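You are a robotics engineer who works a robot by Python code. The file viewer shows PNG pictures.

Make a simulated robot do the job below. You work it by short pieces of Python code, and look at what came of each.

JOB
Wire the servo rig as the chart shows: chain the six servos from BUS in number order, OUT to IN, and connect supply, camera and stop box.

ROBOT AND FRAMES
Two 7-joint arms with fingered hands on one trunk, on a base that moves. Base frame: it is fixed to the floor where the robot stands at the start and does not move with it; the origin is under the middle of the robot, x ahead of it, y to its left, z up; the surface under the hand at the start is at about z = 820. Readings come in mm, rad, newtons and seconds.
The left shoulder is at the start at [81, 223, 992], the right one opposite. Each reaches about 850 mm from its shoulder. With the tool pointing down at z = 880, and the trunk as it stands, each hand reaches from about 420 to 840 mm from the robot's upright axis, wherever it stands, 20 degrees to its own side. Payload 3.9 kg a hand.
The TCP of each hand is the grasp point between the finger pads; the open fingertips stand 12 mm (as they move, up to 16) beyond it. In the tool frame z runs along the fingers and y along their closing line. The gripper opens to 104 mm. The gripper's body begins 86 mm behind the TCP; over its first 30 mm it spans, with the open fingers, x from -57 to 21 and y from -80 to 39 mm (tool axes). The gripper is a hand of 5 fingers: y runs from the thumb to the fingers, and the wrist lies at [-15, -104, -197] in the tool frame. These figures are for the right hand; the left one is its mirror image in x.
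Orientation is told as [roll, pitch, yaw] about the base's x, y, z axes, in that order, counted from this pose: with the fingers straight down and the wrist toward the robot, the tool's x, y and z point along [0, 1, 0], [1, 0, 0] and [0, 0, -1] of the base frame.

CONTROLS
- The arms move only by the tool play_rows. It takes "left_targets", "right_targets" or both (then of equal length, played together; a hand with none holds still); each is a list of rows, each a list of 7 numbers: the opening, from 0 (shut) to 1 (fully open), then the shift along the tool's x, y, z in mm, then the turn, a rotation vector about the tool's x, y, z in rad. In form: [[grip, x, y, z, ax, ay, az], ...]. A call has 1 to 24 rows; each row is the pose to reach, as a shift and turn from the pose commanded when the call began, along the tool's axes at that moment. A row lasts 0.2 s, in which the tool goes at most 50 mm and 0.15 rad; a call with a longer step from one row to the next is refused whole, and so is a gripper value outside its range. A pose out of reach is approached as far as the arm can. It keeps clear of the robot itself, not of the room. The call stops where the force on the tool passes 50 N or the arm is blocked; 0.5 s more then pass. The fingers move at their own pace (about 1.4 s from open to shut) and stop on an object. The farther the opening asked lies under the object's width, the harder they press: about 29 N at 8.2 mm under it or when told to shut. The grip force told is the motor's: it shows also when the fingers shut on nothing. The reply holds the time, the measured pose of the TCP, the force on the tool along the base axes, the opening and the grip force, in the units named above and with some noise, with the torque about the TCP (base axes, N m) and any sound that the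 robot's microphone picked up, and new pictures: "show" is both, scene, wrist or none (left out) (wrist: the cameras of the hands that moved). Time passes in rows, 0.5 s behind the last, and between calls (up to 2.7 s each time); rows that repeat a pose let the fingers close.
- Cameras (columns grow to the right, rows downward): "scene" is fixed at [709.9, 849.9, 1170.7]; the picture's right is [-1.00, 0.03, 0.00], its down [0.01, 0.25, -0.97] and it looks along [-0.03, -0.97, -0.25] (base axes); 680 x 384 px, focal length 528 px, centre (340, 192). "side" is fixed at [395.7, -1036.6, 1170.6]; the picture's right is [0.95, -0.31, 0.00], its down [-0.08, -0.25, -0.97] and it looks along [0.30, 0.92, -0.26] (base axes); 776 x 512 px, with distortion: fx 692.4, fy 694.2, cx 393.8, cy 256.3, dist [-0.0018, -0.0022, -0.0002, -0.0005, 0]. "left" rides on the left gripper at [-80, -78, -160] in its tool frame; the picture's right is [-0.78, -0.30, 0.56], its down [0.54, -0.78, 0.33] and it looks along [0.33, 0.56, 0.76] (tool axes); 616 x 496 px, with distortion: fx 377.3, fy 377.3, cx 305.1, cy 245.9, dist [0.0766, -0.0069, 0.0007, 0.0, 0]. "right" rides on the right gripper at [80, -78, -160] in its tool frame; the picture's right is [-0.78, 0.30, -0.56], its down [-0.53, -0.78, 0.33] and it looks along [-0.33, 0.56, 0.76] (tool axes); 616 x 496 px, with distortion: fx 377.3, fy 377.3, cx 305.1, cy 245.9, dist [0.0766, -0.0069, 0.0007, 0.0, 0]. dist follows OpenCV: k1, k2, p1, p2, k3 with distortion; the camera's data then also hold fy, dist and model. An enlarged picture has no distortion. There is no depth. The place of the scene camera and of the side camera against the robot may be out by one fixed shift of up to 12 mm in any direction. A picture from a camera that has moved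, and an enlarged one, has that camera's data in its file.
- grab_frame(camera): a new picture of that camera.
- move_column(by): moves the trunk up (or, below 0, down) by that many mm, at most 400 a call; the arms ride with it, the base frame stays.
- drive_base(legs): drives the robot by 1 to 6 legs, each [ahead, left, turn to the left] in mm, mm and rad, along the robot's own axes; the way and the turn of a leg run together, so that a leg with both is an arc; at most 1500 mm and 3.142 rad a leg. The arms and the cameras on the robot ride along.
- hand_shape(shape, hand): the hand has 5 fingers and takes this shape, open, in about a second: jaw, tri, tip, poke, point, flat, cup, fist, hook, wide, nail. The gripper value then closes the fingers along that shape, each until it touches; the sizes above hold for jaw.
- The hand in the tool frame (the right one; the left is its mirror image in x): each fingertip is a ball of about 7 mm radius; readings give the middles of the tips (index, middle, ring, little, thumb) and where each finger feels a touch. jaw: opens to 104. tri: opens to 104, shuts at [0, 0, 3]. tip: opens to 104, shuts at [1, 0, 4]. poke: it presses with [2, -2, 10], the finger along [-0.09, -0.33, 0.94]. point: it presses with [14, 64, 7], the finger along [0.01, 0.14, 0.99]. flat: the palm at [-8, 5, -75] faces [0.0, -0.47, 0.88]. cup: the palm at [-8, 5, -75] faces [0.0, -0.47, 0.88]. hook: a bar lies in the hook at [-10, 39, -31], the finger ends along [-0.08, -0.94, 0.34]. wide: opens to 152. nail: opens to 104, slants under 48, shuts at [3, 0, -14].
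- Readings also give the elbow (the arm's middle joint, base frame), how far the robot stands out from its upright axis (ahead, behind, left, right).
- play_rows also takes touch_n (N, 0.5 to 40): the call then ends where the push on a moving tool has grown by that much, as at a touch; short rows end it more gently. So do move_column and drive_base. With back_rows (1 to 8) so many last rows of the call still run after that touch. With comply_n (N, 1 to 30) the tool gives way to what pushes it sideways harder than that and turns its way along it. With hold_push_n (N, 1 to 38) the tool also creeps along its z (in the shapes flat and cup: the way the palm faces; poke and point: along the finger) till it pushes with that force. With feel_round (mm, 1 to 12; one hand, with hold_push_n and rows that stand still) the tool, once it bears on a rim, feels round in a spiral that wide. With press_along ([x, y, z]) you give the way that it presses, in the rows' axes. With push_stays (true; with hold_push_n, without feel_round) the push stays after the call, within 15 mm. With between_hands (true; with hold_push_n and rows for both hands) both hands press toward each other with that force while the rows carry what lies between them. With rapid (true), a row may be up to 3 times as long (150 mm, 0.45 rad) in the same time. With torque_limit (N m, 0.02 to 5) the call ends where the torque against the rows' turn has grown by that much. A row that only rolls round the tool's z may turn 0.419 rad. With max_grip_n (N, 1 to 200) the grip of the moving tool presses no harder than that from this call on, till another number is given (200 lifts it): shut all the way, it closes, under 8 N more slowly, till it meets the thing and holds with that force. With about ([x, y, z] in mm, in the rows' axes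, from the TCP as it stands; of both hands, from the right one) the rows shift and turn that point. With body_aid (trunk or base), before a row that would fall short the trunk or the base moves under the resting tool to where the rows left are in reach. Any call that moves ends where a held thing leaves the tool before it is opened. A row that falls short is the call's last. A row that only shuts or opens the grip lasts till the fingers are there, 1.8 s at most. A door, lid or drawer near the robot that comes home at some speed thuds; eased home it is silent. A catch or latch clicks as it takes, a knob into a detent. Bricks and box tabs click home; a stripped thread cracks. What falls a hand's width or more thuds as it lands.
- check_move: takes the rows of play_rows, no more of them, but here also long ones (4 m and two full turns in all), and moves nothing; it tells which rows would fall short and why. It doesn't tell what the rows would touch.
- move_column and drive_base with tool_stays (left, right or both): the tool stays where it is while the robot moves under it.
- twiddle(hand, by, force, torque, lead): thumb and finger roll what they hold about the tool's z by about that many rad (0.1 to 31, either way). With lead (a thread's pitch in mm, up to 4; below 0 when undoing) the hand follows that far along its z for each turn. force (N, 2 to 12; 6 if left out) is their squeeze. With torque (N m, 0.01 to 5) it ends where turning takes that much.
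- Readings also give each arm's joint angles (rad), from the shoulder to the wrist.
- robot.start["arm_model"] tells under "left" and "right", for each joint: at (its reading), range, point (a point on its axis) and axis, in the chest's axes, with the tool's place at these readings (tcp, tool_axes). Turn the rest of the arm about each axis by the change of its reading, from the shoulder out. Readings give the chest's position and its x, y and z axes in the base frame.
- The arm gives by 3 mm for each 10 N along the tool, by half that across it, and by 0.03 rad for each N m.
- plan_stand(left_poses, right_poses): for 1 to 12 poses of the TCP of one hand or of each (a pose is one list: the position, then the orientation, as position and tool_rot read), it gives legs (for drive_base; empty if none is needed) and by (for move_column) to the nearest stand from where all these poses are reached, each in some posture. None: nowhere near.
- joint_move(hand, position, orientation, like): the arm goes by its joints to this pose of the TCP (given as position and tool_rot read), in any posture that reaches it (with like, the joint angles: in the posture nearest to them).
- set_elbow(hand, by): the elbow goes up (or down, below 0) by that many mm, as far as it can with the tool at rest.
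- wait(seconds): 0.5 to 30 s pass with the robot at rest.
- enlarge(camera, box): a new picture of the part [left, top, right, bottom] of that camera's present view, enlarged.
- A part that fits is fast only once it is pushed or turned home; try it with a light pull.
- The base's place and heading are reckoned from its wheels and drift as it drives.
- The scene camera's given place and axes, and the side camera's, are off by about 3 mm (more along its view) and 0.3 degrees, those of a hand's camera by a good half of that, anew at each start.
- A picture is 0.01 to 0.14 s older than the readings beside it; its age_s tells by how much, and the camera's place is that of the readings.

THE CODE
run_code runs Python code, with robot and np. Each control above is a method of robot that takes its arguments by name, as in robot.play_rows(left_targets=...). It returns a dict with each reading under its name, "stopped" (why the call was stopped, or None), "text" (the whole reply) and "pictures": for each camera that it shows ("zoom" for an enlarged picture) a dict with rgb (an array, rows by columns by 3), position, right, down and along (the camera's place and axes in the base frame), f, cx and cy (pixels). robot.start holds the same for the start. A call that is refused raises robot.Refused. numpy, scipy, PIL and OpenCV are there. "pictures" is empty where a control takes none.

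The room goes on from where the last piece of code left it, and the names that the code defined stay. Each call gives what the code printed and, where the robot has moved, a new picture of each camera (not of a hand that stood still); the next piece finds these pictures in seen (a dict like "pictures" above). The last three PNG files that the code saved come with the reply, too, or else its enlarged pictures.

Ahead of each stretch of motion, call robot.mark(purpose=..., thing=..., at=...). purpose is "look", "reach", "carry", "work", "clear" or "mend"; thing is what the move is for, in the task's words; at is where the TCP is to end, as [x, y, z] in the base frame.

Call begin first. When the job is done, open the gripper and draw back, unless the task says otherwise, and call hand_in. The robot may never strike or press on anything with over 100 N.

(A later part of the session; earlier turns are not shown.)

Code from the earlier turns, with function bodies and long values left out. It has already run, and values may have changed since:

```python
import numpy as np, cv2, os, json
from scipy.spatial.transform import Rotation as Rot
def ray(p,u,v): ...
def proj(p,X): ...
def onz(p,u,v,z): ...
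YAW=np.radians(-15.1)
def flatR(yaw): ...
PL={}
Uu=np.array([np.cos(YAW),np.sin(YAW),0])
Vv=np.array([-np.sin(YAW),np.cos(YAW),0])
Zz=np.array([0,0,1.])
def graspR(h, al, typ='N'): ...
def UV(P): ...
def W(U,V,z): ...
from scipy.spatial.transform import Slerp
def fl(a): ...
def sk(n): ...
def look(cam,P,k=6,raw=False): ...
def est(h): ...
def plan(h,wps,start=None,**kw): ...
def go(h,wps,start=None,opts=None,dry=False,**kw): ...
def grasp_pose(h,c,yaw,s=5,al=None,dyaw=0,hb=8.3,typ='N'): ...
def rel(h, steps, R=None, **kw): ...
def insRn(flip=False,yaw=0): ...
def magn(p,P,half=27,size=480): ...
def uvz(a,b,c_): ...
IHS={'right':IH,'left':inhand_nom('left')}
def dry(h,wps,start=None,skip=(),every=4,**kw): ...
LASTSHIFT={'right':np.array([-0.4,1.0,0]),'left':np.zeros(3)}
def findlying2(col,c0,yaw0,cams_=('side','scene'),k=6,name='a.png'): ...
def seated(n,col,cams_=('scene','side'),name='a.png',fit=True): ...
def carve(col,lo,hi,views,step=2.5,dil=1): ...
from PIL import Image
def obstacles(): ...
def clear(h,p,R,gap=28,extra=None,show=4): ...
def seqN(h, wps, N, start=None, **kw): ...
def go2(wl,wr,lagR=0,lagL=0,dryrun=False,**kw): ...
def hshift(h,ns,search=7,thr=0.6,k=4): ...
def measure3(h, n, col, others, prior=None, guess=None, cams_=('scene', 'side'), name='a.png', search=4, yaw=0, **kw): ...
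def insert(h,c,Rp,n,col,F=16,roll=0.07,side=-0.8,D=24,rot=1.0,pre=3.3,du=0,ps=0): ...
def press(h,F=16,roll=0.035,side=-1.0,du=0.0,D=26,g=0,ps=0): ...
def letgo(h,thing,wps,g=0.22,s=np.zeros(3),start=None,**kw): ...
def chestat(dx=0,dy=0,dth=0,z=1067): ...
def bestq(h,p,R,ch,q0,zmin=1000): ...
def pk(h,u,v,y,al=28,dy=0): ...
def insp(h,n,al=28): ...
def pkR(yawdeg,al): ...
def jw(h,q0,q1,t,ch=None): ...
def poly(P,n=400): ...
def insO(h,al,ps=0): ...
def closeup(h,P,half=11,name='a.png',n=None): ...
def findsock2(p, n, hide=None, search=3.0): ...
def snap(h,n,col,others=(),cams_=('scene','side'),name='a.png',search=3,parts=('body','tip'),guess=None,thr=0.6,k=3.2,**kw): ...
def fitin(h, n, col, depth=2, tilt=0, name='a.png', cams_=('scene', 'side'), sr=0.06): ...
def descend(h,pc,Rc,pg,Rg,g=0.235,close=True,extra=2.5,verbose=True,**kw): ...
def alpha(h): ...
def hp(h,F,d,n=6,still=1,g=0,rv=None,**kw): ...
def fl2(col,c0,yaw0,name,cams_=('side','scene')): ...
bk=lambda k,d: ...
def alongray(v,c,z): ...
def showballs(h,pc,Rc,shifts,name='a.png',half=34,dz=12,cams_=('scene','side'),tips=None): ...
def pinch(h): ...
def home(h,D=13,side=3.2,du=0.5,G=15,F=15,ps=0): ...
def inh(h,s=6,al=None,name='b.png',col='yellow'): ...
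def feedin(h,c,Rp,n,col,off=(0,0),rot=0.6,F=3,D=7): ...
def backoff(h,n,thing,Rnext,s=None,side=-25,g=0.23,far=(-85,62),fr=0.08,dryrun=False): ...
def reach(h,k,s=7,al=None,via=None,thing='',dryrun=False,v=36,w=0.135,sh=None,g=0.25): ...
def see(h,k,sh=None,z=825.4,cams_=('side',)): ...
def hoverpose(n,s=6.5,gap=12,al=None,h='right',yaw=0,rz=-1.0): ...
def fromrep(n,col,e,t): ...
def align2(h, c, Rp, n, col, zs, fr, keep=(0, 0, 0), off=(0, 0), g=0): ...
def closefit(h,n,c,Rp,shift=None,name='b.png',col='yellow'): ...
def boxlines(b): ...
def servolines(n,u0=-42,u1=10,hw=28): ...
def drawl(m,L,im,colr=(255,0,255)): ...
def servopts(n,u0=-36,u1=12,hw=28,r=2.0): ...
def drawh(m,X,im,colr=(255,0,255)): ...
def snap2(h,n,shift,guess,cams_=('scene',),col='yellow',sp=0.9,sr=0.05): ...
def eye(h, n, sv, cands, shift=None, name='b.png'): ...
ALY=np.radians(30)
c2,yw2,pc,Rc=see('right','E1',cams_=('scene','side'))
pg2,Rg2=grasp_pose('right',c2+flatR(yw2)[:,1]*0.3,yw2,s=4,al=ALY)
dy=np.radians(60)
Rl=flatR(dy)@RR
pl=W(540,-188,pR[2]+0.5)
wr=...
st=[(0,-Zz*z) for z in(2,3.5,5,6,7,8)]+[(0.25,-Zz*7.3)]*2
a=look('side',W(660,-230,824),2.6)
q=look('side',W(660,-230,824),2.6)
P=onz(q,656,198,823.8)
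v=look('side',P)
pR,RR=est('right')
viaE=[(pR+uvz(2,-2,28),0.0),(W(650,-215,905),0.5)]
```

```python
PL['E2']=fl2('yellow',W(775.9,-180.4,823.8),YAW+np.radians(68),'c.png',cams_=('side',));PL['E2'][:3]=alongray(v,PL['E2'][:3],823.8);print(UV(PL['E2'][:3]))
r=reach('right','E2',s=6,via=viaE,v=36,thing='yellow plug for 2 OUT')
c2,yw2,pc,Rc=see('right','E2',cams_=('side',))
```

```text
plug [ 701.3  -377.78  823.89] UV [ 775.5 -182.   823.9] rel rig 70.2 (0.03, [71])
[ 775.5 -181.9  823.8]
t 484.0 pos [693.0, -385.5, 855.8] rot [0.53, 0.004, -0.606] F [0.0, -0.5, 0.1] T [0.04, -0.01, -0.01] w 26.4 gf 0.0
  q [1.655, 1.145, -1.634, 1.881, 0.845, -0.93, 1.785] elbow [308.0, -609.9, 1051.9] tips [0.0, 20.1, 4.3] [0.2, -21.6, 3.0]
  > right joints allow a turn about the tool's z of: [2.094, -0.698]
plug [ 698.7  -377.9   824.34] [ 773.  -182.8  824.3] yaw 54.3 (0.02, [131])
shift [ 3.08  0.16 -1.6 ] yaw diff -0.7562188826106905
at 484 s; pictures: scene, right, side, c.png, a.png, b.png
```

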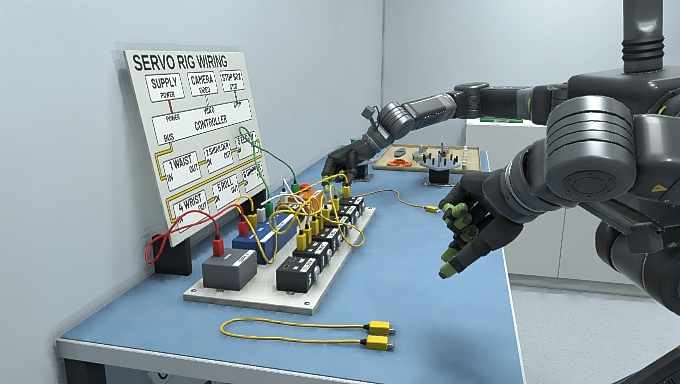

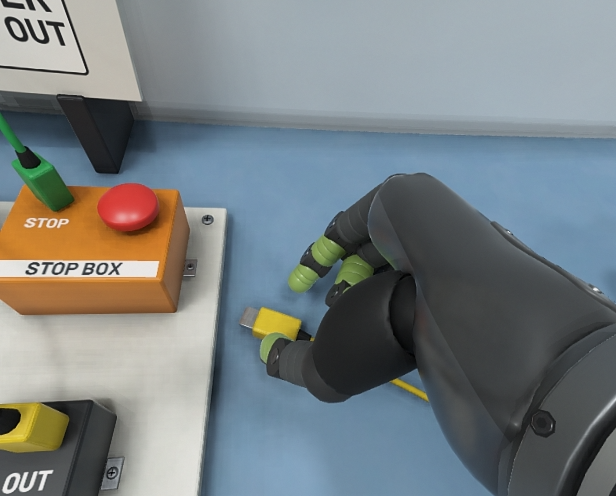

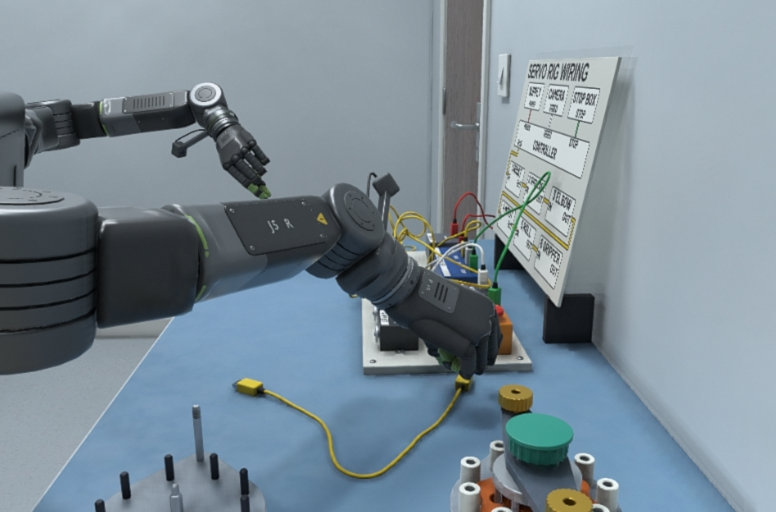

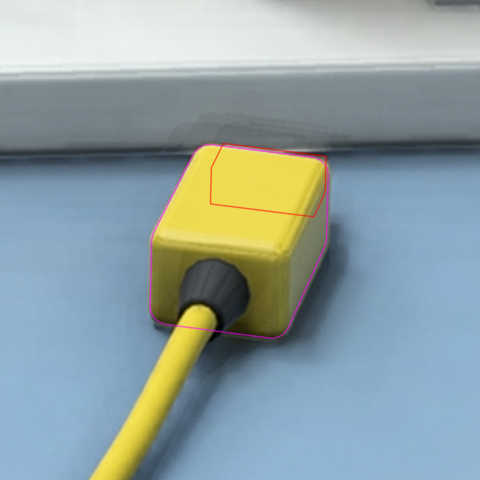

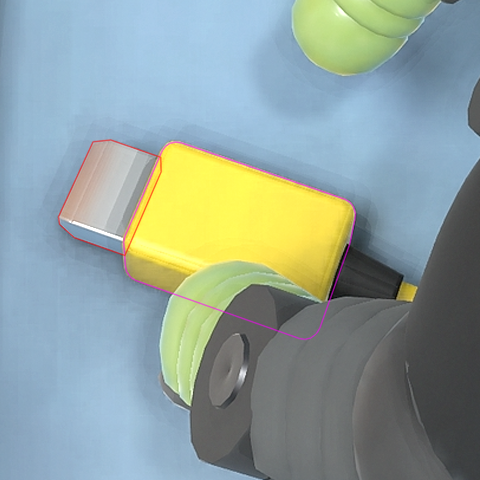

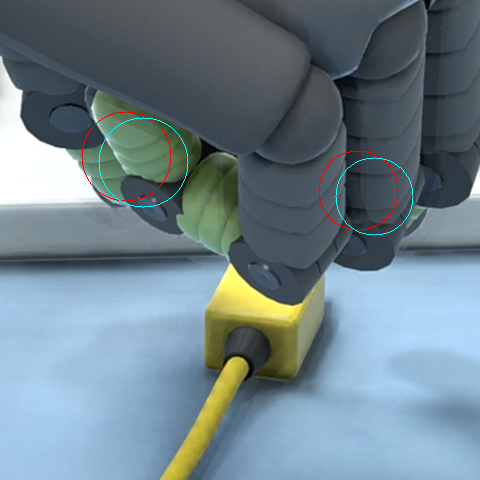

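```python
pg2,Rg2=grasp_pose('right',c2+flatR(yw2)[:,1]*0.3,yw2,s=6.3,al=ALY);print(pg2-pc)
r=descend('right',pc,Rc,pg2,Rg2,g=0.23,max_grip_n=11.5)
inh('right',s=6)
LASTSHIFT['right']=np.array([0.5,2.2,-2.4])
pi_,Ri=hoverpose('O2',s=6.5,gap=14,al=ALY-np.radians(0.5));pi_=pi_+uvz(-1.5,0.5,0)
pR,RR=est('right');SL=Slerp([0,1],Rot.from_matrix([RR,Ri]))
wr=[(pR+uvz(-4,-8,28),SL(0.02).as_matrix(),0),(W(670,-210,915),SL(0.35).as_matrix(),0),(W(605,-90,950),SL(0.75).as_matrix(),0),(W(635,40,965),SL(0.97).as_matrix(),0),(pi_+uvz(-12,0,40),Ri,0),(pi_+uvz(0,0,10),Ri,0),(pi_,Ri,0)]
seq=dry('right',wr,v=32,w=0.13,every=3)
a=look('scene',W(700,50,880),6);Image.fromarray(a['rgb']).save('c.png')
```

```text
[ -1.2   -0.59 -25.19]
t 487.8 pos [692.3, -384.6, 831.4] rot [0.519, -0.001, -0.623] F [0.4, 0.3, 2.2] T [0.02, 0.04, 0.01] w 8.9 gf 5.3
  q [1.599, 1.134, -1.639, 1.881, 0.764, -0.923, 1.848] elbow [313.2, -606.0, 1044.4] tips [1.5, 13.6, 5.2] [1.8, -13.4, 3.5]
  > right_touch: [[0.4, 9.6, 5.3], -, -, -, [0.4, -8.2, 4.2]]
  > right joints allow a turn about the tool's z of: [2.094, -0.698]
  > a touch in row 12; it went on from row 13
in hand [ 4.67  0.95 12.63] [1.55 9.45 1.91] (0.03, [119])
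pinch s,w,n 6.8 1.0 4.1 alpha 30.6
23 rows; right hand would fall short: row 13, 14, 15 (row 13: joint 4 at its end (1 is at the shoulder); short by 20.0 mm and 0.122 rad; another posture of the arm reaches the last pose; with body_aid the robot looks for a place from which the rows are in reach)
0 [ 690. -387.  841.] [ 1.61  1.14 -1.64  1.88  0.78 -0.93  1.82] m 0.63 el [ 308. -605. 1049.] err 0.0 0.0
3 [ 651. -386.  881.] [ 1.7   1.24 -1.65  2.08  0.71 -0.99  1.61] m 0.43 el [ 277. -620. 1063.] err 0.0 0.0
6 [ 607. -373.  907.] [ 1.76  1.33 -1.67  2.3   0.6  -1.03  1.36] m 0.21 el [ 250. -630. 1068.] err 0.0 0.0
9 [ 582. -334.  926.] [ 1.8   1.28 -1.69  2.45  0.49 -1.1   1.14] m 0.07 el [ 264. -625. 1073.] err 0.0 0.0
12 [ 569. -278.  941.] [ 1.84  1.12 -1.72  2.51  0.41 -1.2   0.93] m 0.0 el [ 312. -603. 1083.] err 5.1 0.012
13 [ 567. -257.  946.] [ 1.86  1.05 -1.73  2.51  0.4  -1.23  0.85] m 0.0 el [ 332. -591. 1089.] err 7.5 0.018
15 [ 581. -207.  955.] [ 1.9   0.86 -1.76  2.46  0.4  -1.24  0.7 ] m 0.05 el [ 379. -552. 1105.] err 0.0 0.0
18 [ 633. -130.  962.] [ 1.96  0.59 -1.81  2.21  0.44 -1.1   0.44] m 0.31 el [ 429. -483. 1130.] err 0.0 0.0
21 [ 698. -128.  921.] [ 1.87  0.55 -1.87  1.97  0.34 -0.89  0.36] m 0.55 el [ 440. -473. 1105.] err 0.0 0.0
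22 [ 699. -128.  912.] [ 1.85  0.55 -1.88  1.96  0.31 -0.89  0.37] m 0.55 el [ 441. -472. 1098.] err 0.0 0.0
clear [('plugI2', 7.6, 22, [1, 14, 6]), ('plugI6', 14.7, 22, [1, -17, 0]), ('plate', 26.6, 0, [1, -14, 5]), ('table', 29.1, 0, [-28, 24, -32]), ('servo2', 35.9, 22, [1, -14, 5]), ('servo6', 38.9, 22, [1, -14, 5])]
at 488 s; pictures: scene, right, side, b.png, c.png
```

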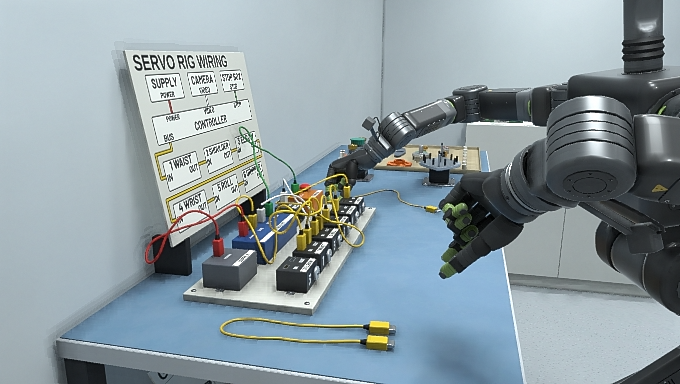

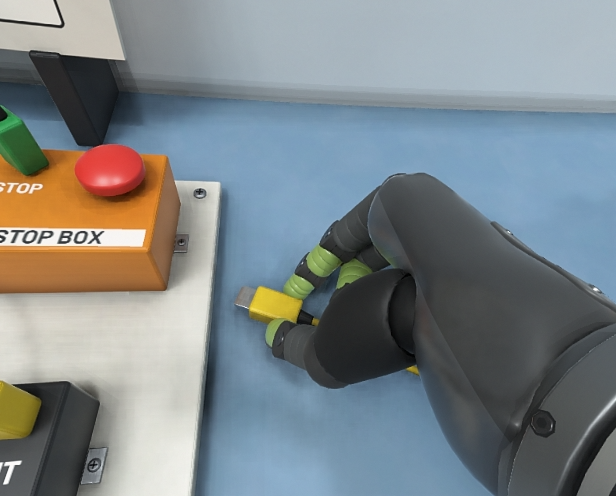

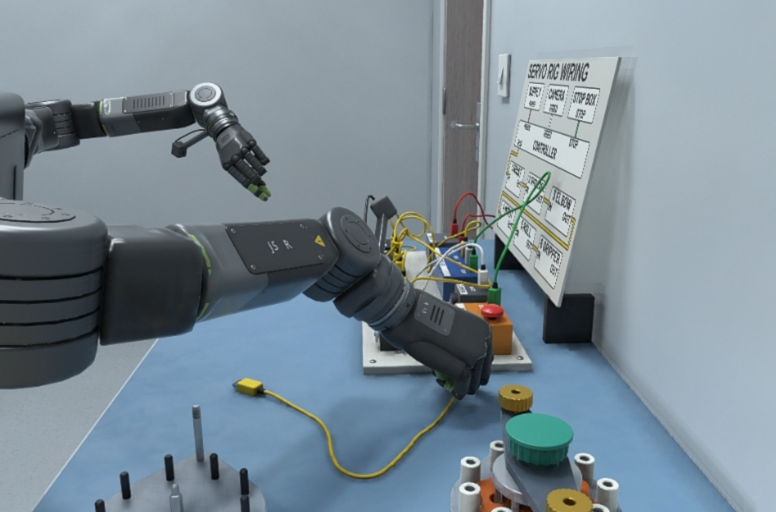

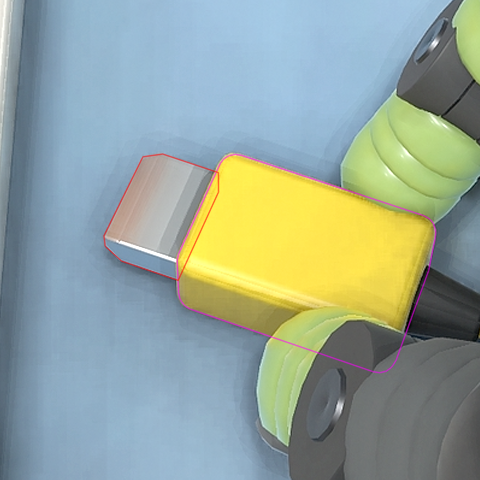

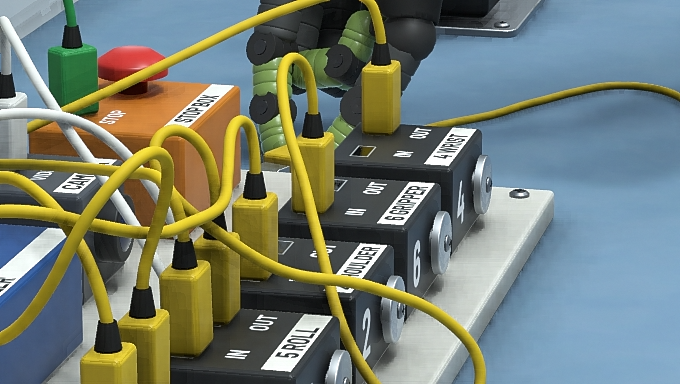

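```python
def rig(h,heading,pitch,al):
    # hand orientation for a plug of that heading (deg, rig), pitched tip-down by that many degrees
    return flatR(YAW+np.radians(heading))@Rot.from_euler('y',np.radians(pitch)).as_matrix()@graspR(h,al)
print(np.degrees(Rot.from_matrix(rig('right',180,90,ALY)@Ri.T).magnitude()))
wr=[(pR+uvz(-4,-8,28),rig('right',73,0,ALY),0),(W(675,-205,915),rig('right',130,8,ALY),0),(W(620,-90,950),rig('right',170,45,ALY),0),(W(645,40,965),rig('right',180,85,ALY),0),(pi_+uvz(-10,0,40),Ri,0),(pi_+uvz(0,0,10),Ri,0),(pi_,Ri,0)]
seq=dry('right',wr,v=33,w=0.14,every=3)
```

```text
1.2231821654276727
25 rows; every row is in reach
0 [ 690. -387.  841.] [ 1.61  1.14 -1.64  1.87  0.8  -0.91  1.8 ] m 0.64 el [ 307. -606. 1049.] err 0.0 0.0
3 [ 660. -387.  876.] [ 1.72  1.25 -1.65  1.89  1.18 -0.77  1.23] m 0.63 el [ 275. -621. 1065.] err 0.0 0.0
6 [ 625. -378.  898.] [ 1.77  1.29 -1.62  1.84  1.66 -0.8   0.53] m 0.67 el [ 262. -626. 1071.] err 0.0 0.0
9 [ 599. -351.  919.] [ 1.81  1.25 -1.57  1.86  1.82 -0.93  0.13] m 0.66 el [ 275. -621. 1077.] err 0.0 0.0
12 [ 585. -302.  935.] [ 1.86  1.15 -1.55  1.97  1.71 -0.98 -0.  ] m 0.54 el [ 303. -608. 1089.] err 0.0 0.0
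15 [ 584. -244.  949.] [ 1.92  1.   -1.56  2.09  1.48 -1.   -0.02] m 0.42 el [ 343. -581. 1106.] err 0.0 0.0
18 [ 610. -178.  959.] [ 1.93  0.79 -1.62  2.18  0.99 -1.01  0.14] m 0.34 el [ 393. -535. 1117.] err 0.0 0.0
21 [ 665. -127.  957.] [ 1.84  0.6  -1.69  2.08  0.52 -1.02  0.2 ] m 0.44 el [ 433. -485. 1099.] err 0.0 0.0
24 [ 699. -128.  912.] [ 1.72  0.58 -1.73  1.96  0.33 -0.93  0.23] m 0.55 el [ 439. -479. 1065.] err 0.0 0.0
clear [('plugI2', 7.6, 24, [1, 14, 6]), ('plugI6', 14.7, 24, [1, -17, 0]), ('plate', 26.7, 0, [1, -14, 5]), ('table', 28.5, 0, [-28, 24, -32]), ('servo2', 35.9, 24, [1, -14, 5]), ('servo6', 38.9, 24, [1, -14, 5])]
at 488 s; pictures: scene, side
```

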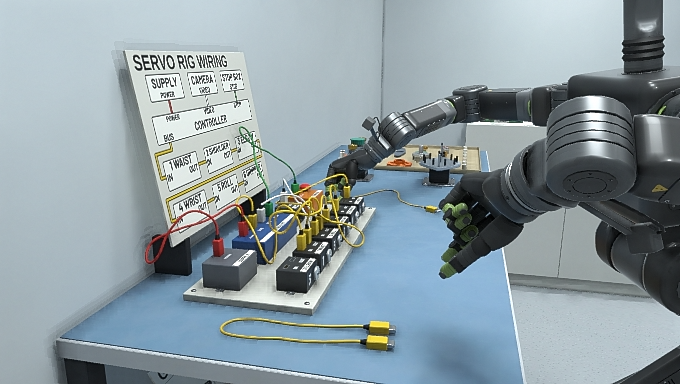

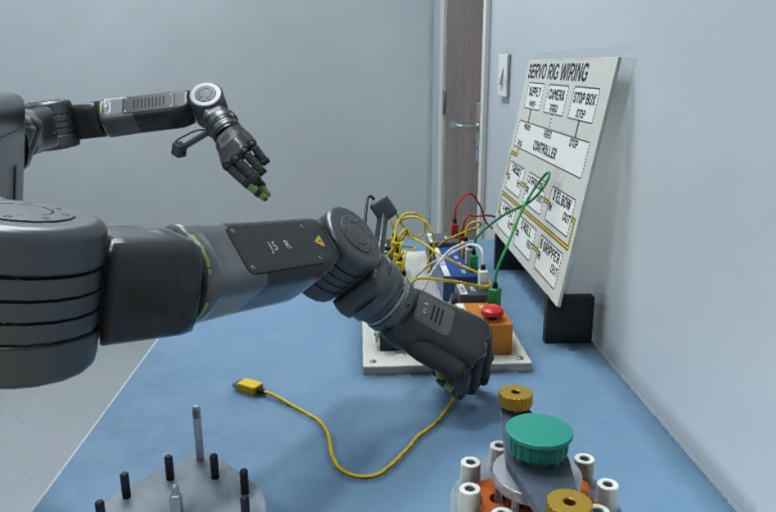

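```python
print(len(plan('right',wr,v=35,w=0.146)[2]))
robot.mark(purpose='carry',thing='yellow plug to servo 2 OUT',at=fl(pi_-[0,0,23]))
r=go('right',wr,v=35,w=0.146)
inh('right',s=6.5,al=ALY-np.radians(1))
c,Rp,ih,va=snap('right','O2','yellow',[],thr=0.55,cams_=('scene',),sp=1.0,sr=0.03)
```

```text
24
t 493.8 pos [696.2, -129.6, 911.3] rot [-1.055, -0.016, 1.31] F [-0.7, -0.4, -0.3] T [0.03, -0.02, 0.01] w 10.0 gf 5.1
  q [1.702, 0.592, -1.696, 1.986, 0.332, -0.944, 0.202] elbow [439.2, -480.0, 1059.6] tips [0.8, 12.5, 5.4] [1.8, -13.4, 3.5]
  > right_touch: [[1.4, 8.1, 3.6], -, -, -, [1.2, -8.0, 3.2]]
  > right joints allow a turn about the tool's z of: [2.967, -3.142]
in hand [ 4.64  0.89 13.05] [ 0.34 10.8   2.7 ] (0.03, [103])
pinch s,w,n 6.9 0.8 4.7 alpha 29.2
anchor {'O2': (0.59, [-0.1, 0.0, -1.3])} shift [ 0.39  2.25 -3.71] fit (0.03, [102, 65])
tip - socket (u,v,z) [-5.07  0.35 13.78] tilt about (u,v,z) deg [ 2.52  1.31 -2.85]
in hand [ 4.49  1.12 13.41] [ 1.58 11.85  2.81] pinch s,n 6.9 5.1
at 494 s; pictures: scene, right, side, b.png, a.png
```

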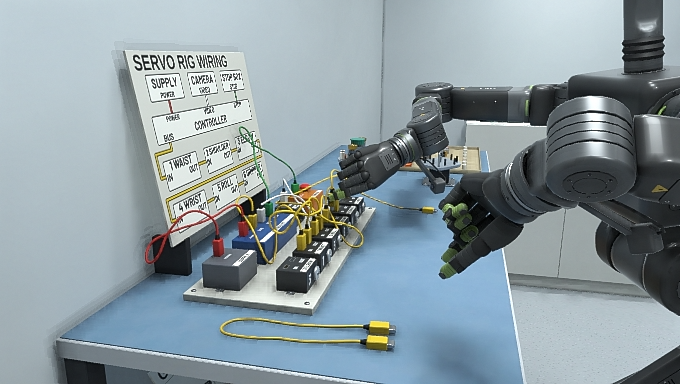

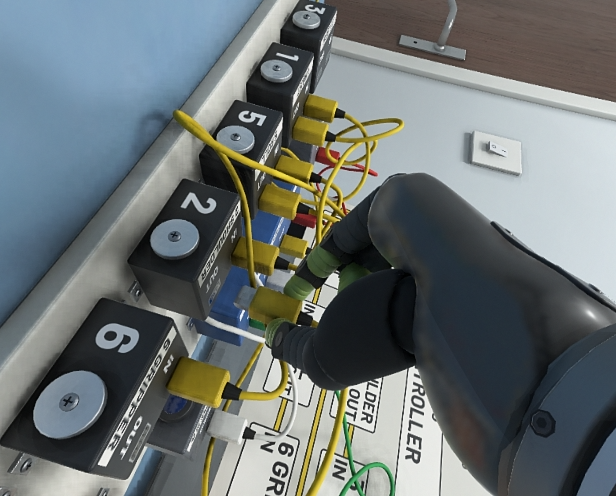

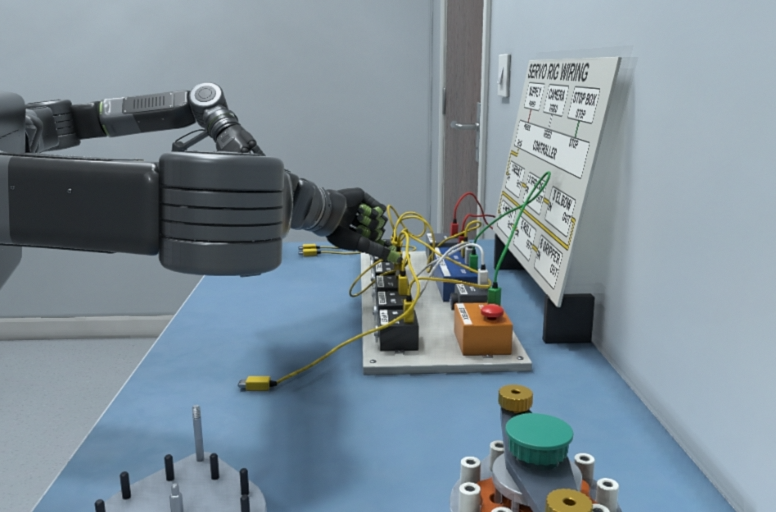

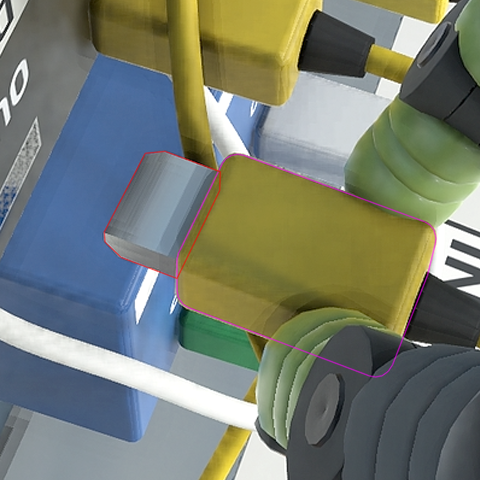

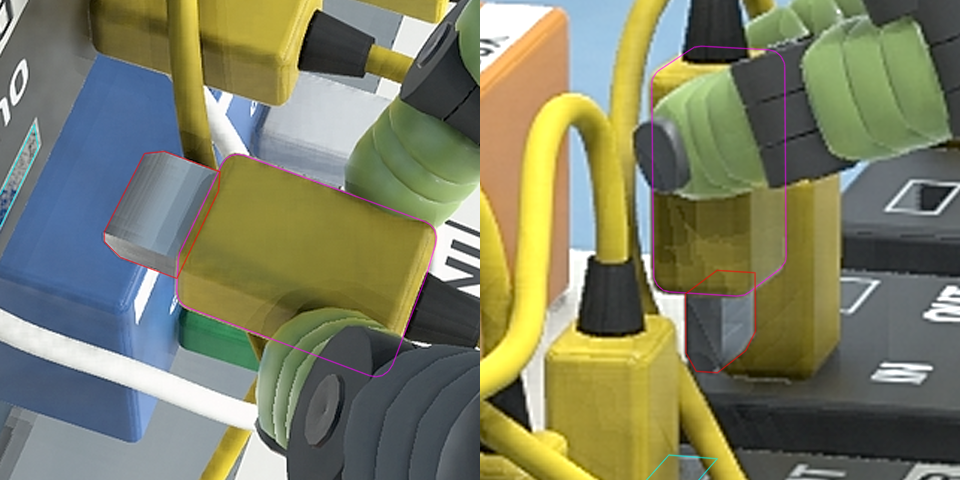

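```python
shf=np.array([0.39,2.25,-3.71]);P0=sk('O2')+Zz*22
qh=look('right',P0-shf,2.6);qh['position']=qh['position']+shf;mh=magn(qh,P0,40)
ms=magn(look('scene',P0,6),P0,40);md=magn(look('side',P0,6),P0,40)
Image.fromarray(np.hstack([mh['rgb'],ms['rgb'],md['rgb']])).save('a.png')
```

```text
at 494 s; pictures: a.png
```

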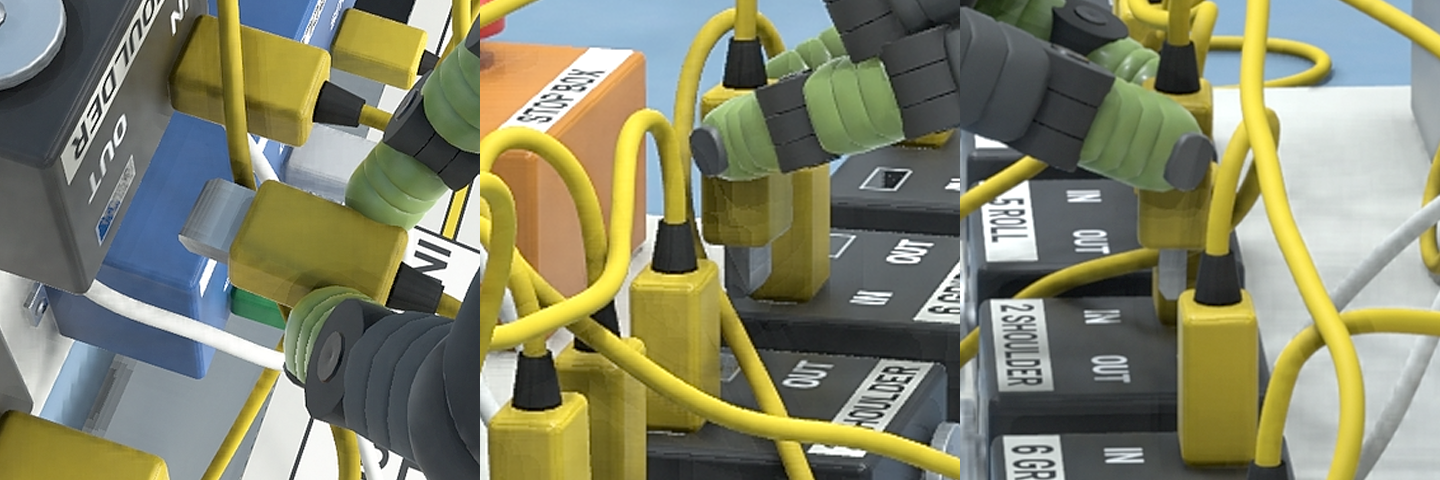

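```python
def curve(mA,ptsA,mB,polyB,mC=None):
    polyB=np.array(polyB,float);t=np.linspace(0,1,40)[:,None];PB=np.vstack([a+(b-a)*t for a,b in zip(polyB[:-1],polyB[1:])]);out=[]
    for u,v in ptsA:
        o,d=ray(mA,u,v);s0=(P0-o)@d;S=s0+np.arange(-70,70,0.5);X=o+S[:,None]*d;uv=proj(mB,X).reshape(-1,2)
        D=np.linalg.norm(uv[:,None]-PB[None],axis=2).min(1);i=D.argmin();out.append(X[i]);e=X[i]-sk('O2')
        print((u,v),np.round([e@Uu,e@Vv,e[2]],1),round(D[i],1),proj(mC,X[i]).round() if mC else '')
    return np.array(out)
X=curve(mh,[(228,5),(231,60),(236,120),(243,170),(258,245),(272,310)],ms,[(205,100),(203,170),(212,235),(238,295),(262,340),(290,400),(320,475)],md)
```

```text
(228, 5) [-16.3  33.5   7.5] 0.7 [134. 268.]
(231, 60) [-11.4  26.1  10.7] 1.1 [164. 262.]
(236, 120) [-6.3 18.  14.6] 0.4 [197. 253.]
(243, 170) [-1.5 11.7 18.2] 1.4 [227. 242.]
(258, 245) [ 4.5  2.  24.4] 0.7 [266. 222.]
(272, 310) [ 8.  -6.8 30.2] 0.5 [291. 203.]
at 494 s; pictures: none, as the robot has not moved
```

```python
a1=align2('right',c,Rp,'O2','yellow',[12.5],[0.0],keep=(0.5,0,0),off=(0,0))
def rowsat(h,c,Rp,n,pts,keep=(0,0,0)):
    # pts: (u,v,z of the tip from the socket, share of the squaring turn)
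    tip=c+Rp[:,0]*22;Rt=Rot.from_rotvec(uvz(*np.radians(keep))).as_matrix()@insRn();rv=Rot.from_matrix(Rt@Rp.T).as_rotvec()
    p,R=est(h);arm=R@IHS[h][0]+R@IHS[h][1][:,0]*22
    return [(0,sk(n)+uvz(u,v,z)-tip-(Rot.from_rotvec(rv*f).apply(arm)-arm),rv*f) for u,v,z,f in pts]
st=rowsat('right',c,Rp,'O2',[(-7.5,-0.3,13,0.3),(-8.3,-0.8,9.5,0.6),(-8.3,-0.8,5.5,1),(-7,-0.6,3.2,1),(-3.5,-0.3,2.6,1),(0,0,2.5,1),(0.8,0,2.4,1)],keep=(0.5,-1,0))
r=rel('right',st)
c,Rp,ih,va=snap('right','O2','yellow',[],thr=0.55,cams_=('scene','side'),sp=1.0,sr=0.03)
qh=look('right',P0-LASTSHIFT['right'],2.6);qh['position']=qh['position']+LASTSHIFT['right'];P1=sk('O2')+Zz*14
Image.fromarray(np.hstack([magn(qh,P1,28)['rgb'],magn(look('scene',P1,6),P1,28)['rgb'],magn(look('side',P1,6),P1,28)['rgb']])).save('b.png')
```

```text
t 495.6 pos [701.9, -130.0, 900.1] rot [-1.097, 0.02, 1.358] F [-0.5, -0.1, -0.4] T [0.0, 0.02, -0.01] w 9.7 gf 4.8
  q [1.682, 0.599, -1.723, 1.967, 0.283, -0.885, 0.157] elbow [438.0, -484.2, 1051.6] tips [0.8, 12.5, 5.4] [-0.8, -12.7, 3.9]
  > right_touch: [[0.6, 7.7, 4.3], -, -, -, [-0.7, -8.1, 3.5]]
  > right joints allow a turn about the tool's z of: [3.142, -2.967]
anchor {'O2': (0.64, [0.6, -1.6, -0.1])} shift [ 1.09  0.62 -3.11] fit (0.07, [109, 30, 61])
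tip - socket (u,v,z) [ 2.82 -0.82  2.67] tilt about (u,v,z) deg [-1.47 -1.79 -4.19]
in hand [ 4.22  0.48 12.83] [ 6.31 11.14  3.63] pinch s,n 6.4 4.6
at 496 s; pictures: scene, right, side, a.png, b.png
```

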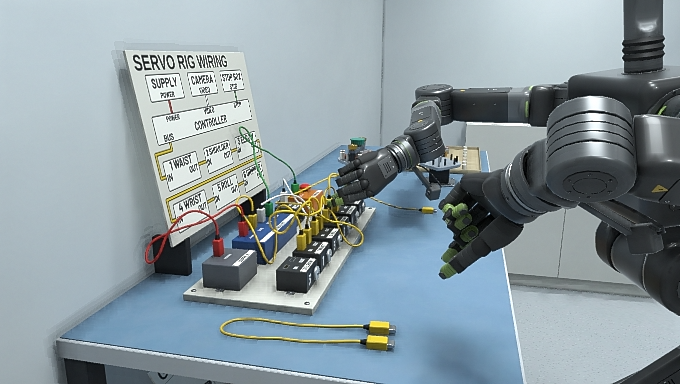

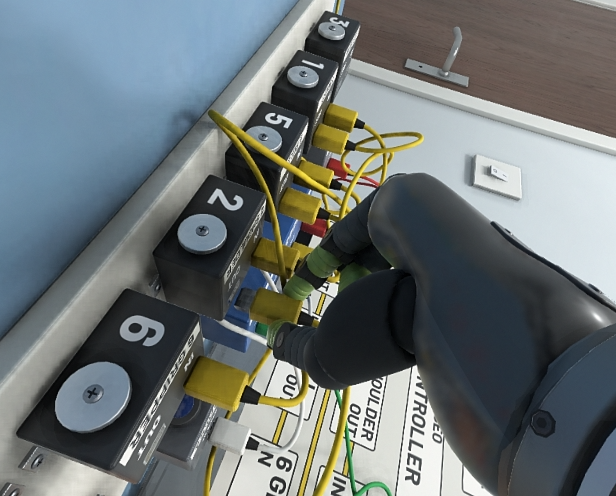

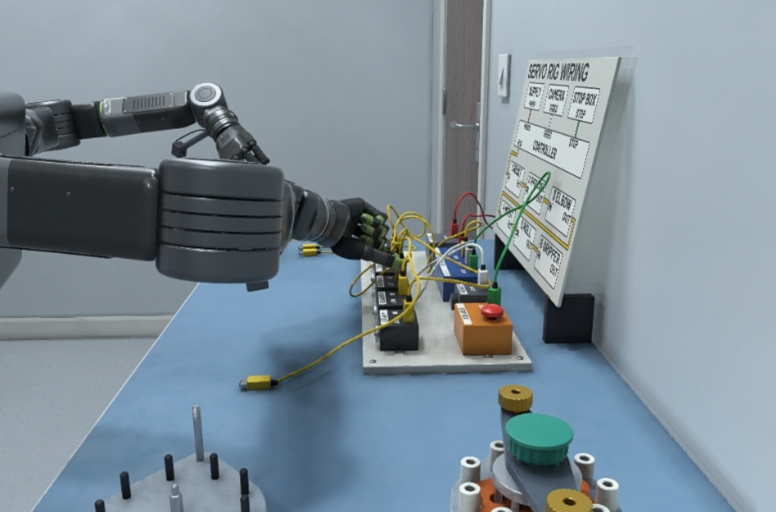

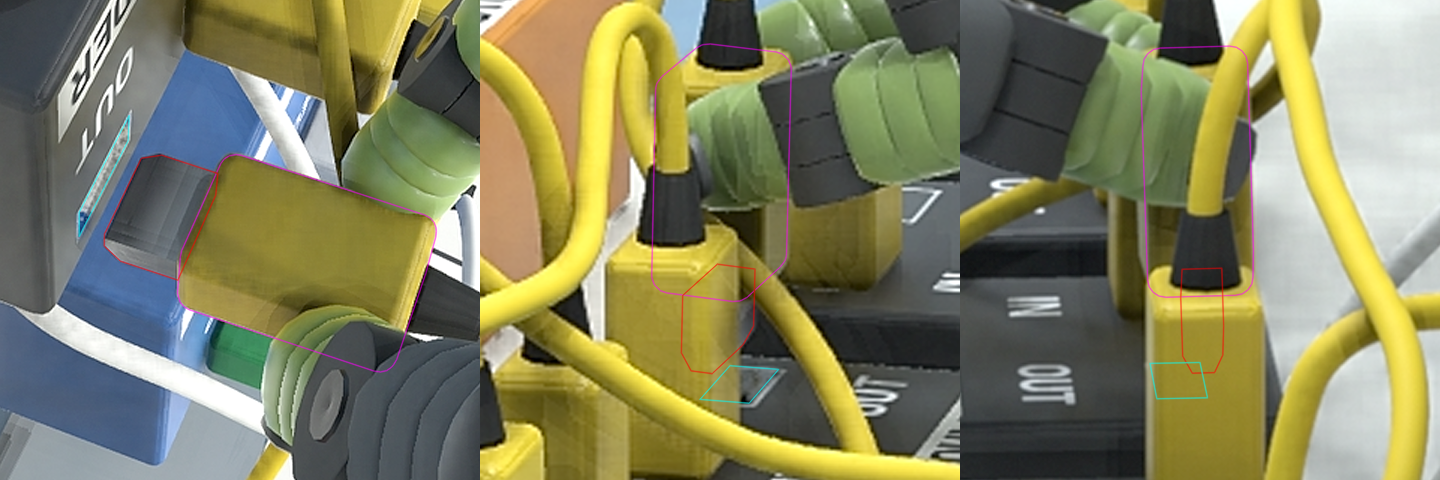

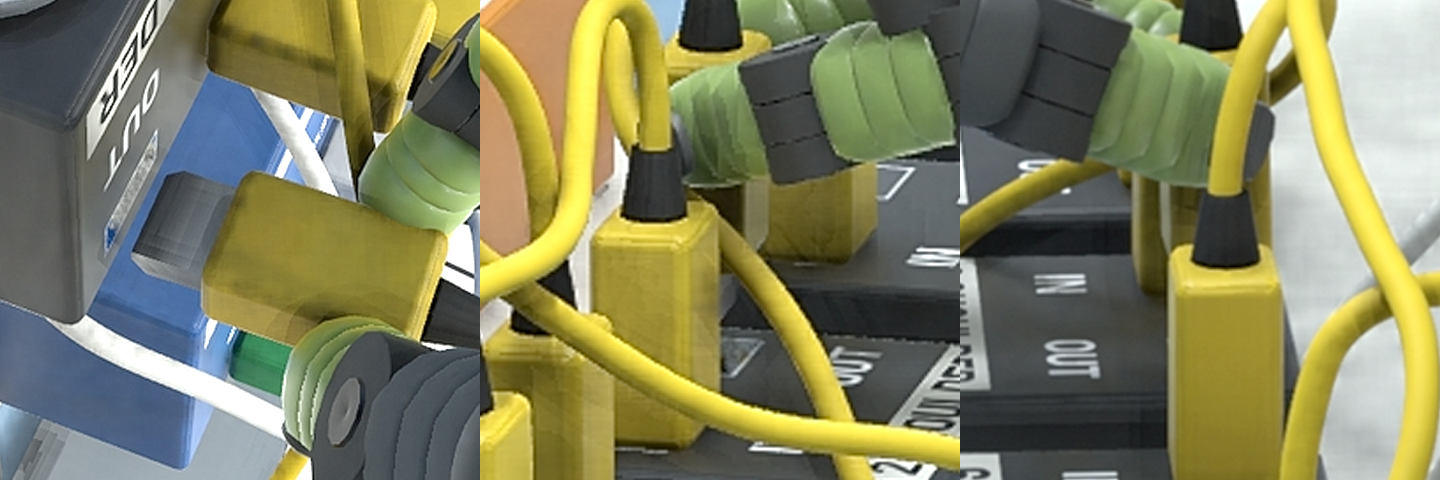

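```python
closefit('right','O2',c,Rp,shift=np.array([1.09,0.62,-3.11]))
```

```text
at 496 s; pictures: b.png
```

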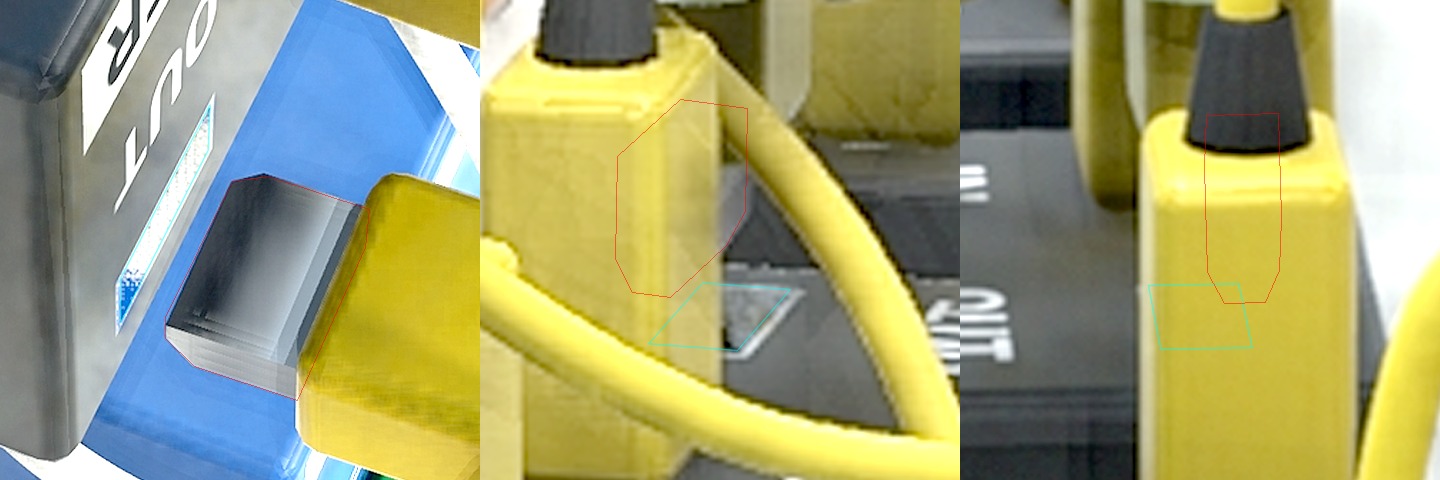

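```python
dep=feedin('right',c,Rp,'O2','yellow',off=(0.5,-0.2),rot=0.3)
closefit('right','O2',None,None)
```

```text
STOPPED: stopped in row 8 (right hand): the force on the tool changed by as much as was asked; the commanded pose now lies on the row's line, as far along as the tool got
t 497.9 pos [700.3, -128.9, 894.6] rot [-1.088, 0.011, 1.381] F [-0.8, 0.1, 2.5] T [-0.01, -0.05, 0.01] w 7.6 gf 8.9
  q [1.669, 0.613, -1.719, 1.967, 0.276, -0.853, 0.155] elbow [430.2, -491.1, 1046.8] tips [0.9, 13.3, 4.7] [0.1, -12.1, 3.0]
  > right_touch: [[0.8, 9.1, 5.5], -, -, -, [0.3, -6.7, 3.1]]
  > right joints allow a turn about the tool's z of: [3.142, -2.967]
  > stopped in row 8 (right hand): the force on the tool changed by as much as was asked; the commanded pose now lies on the row's line, as far along as the tool got
moved uvz [-1.9  0.2 -5.5] depth about 2.9
at 498 s; pictures: scene, right, side, b.png
```

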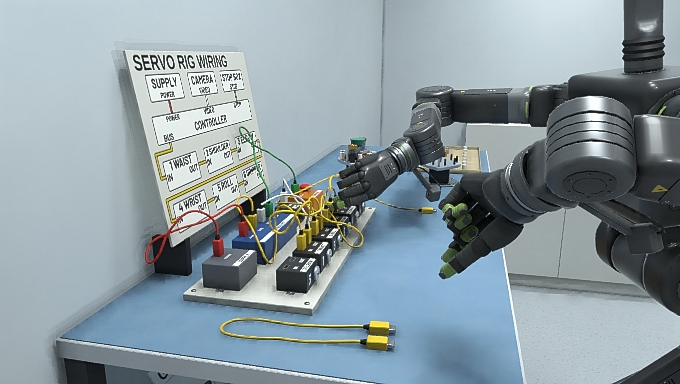

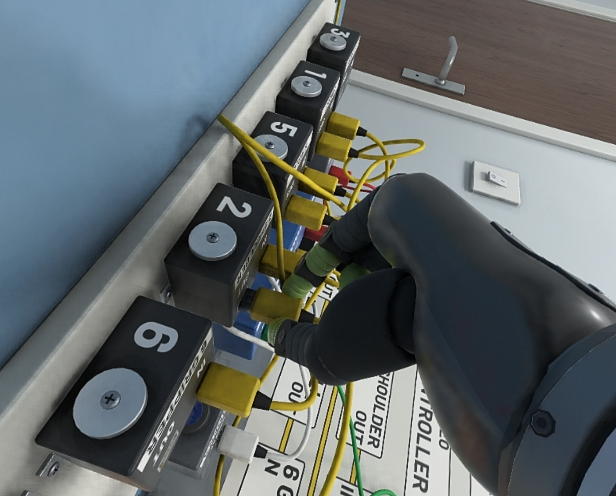

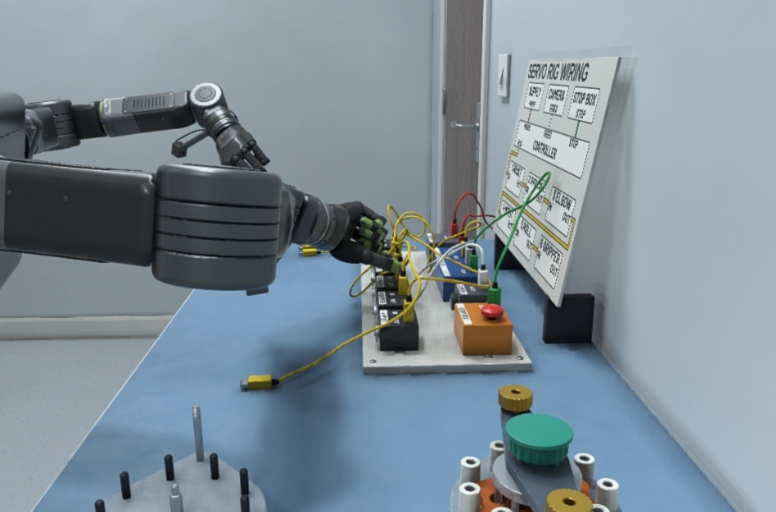

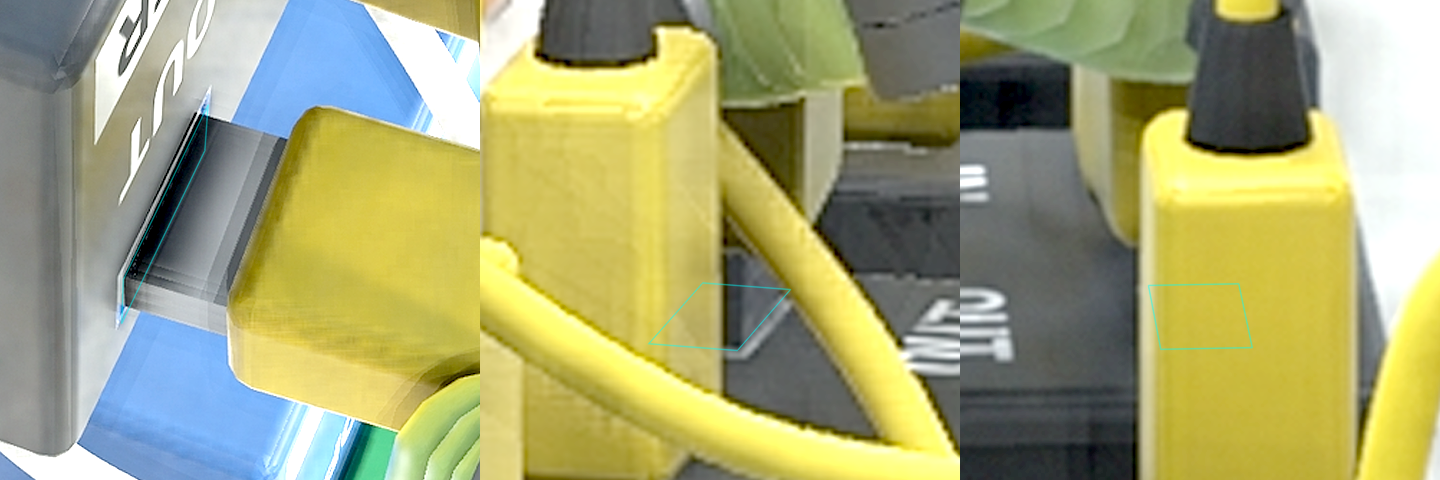

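```python
r=home('right',D=16,side=3.0,du=0.8,G=13,F=13)
closeup('right',sk('O2')+Zz*13,22,'b.png','O2')
a=look('side',W(690,-70,870),4.5);Image.fromarray(a['rgb']).save('a.png')
a=look('scene',W(720,-40,890),6);Image.fromarray(a['rgb']).save('c.png')
```

```text
t 500.7 pos [700.1, -130.2, 883.5] rot [-1.093, 0.005, 1.383] F [-0.1, 2.2, 8.1] T [0.11, -0.04, -0.02] w 9.4 gf 12.6
  q [1.627, 0.618, -1.717, 1.96, 0.225, -0.84, 0.166] elbow [432.1, -490.2, 1037.9] tips [-0.6, 12.5, 3.5] [-1.4, -10.3, 1.2]
  > right_touch: [[0.2, 10.4, 4.0], -, -, -, [-2.2, -5.9, 2.9]]
  > right joints allow a turn about the tool's z of: [3.142, -2.793]
moved uvz [  0.1  -1.3 -11.1]
at 501 s; pictures: scene, right, side, b.png, a.png, c.png
```

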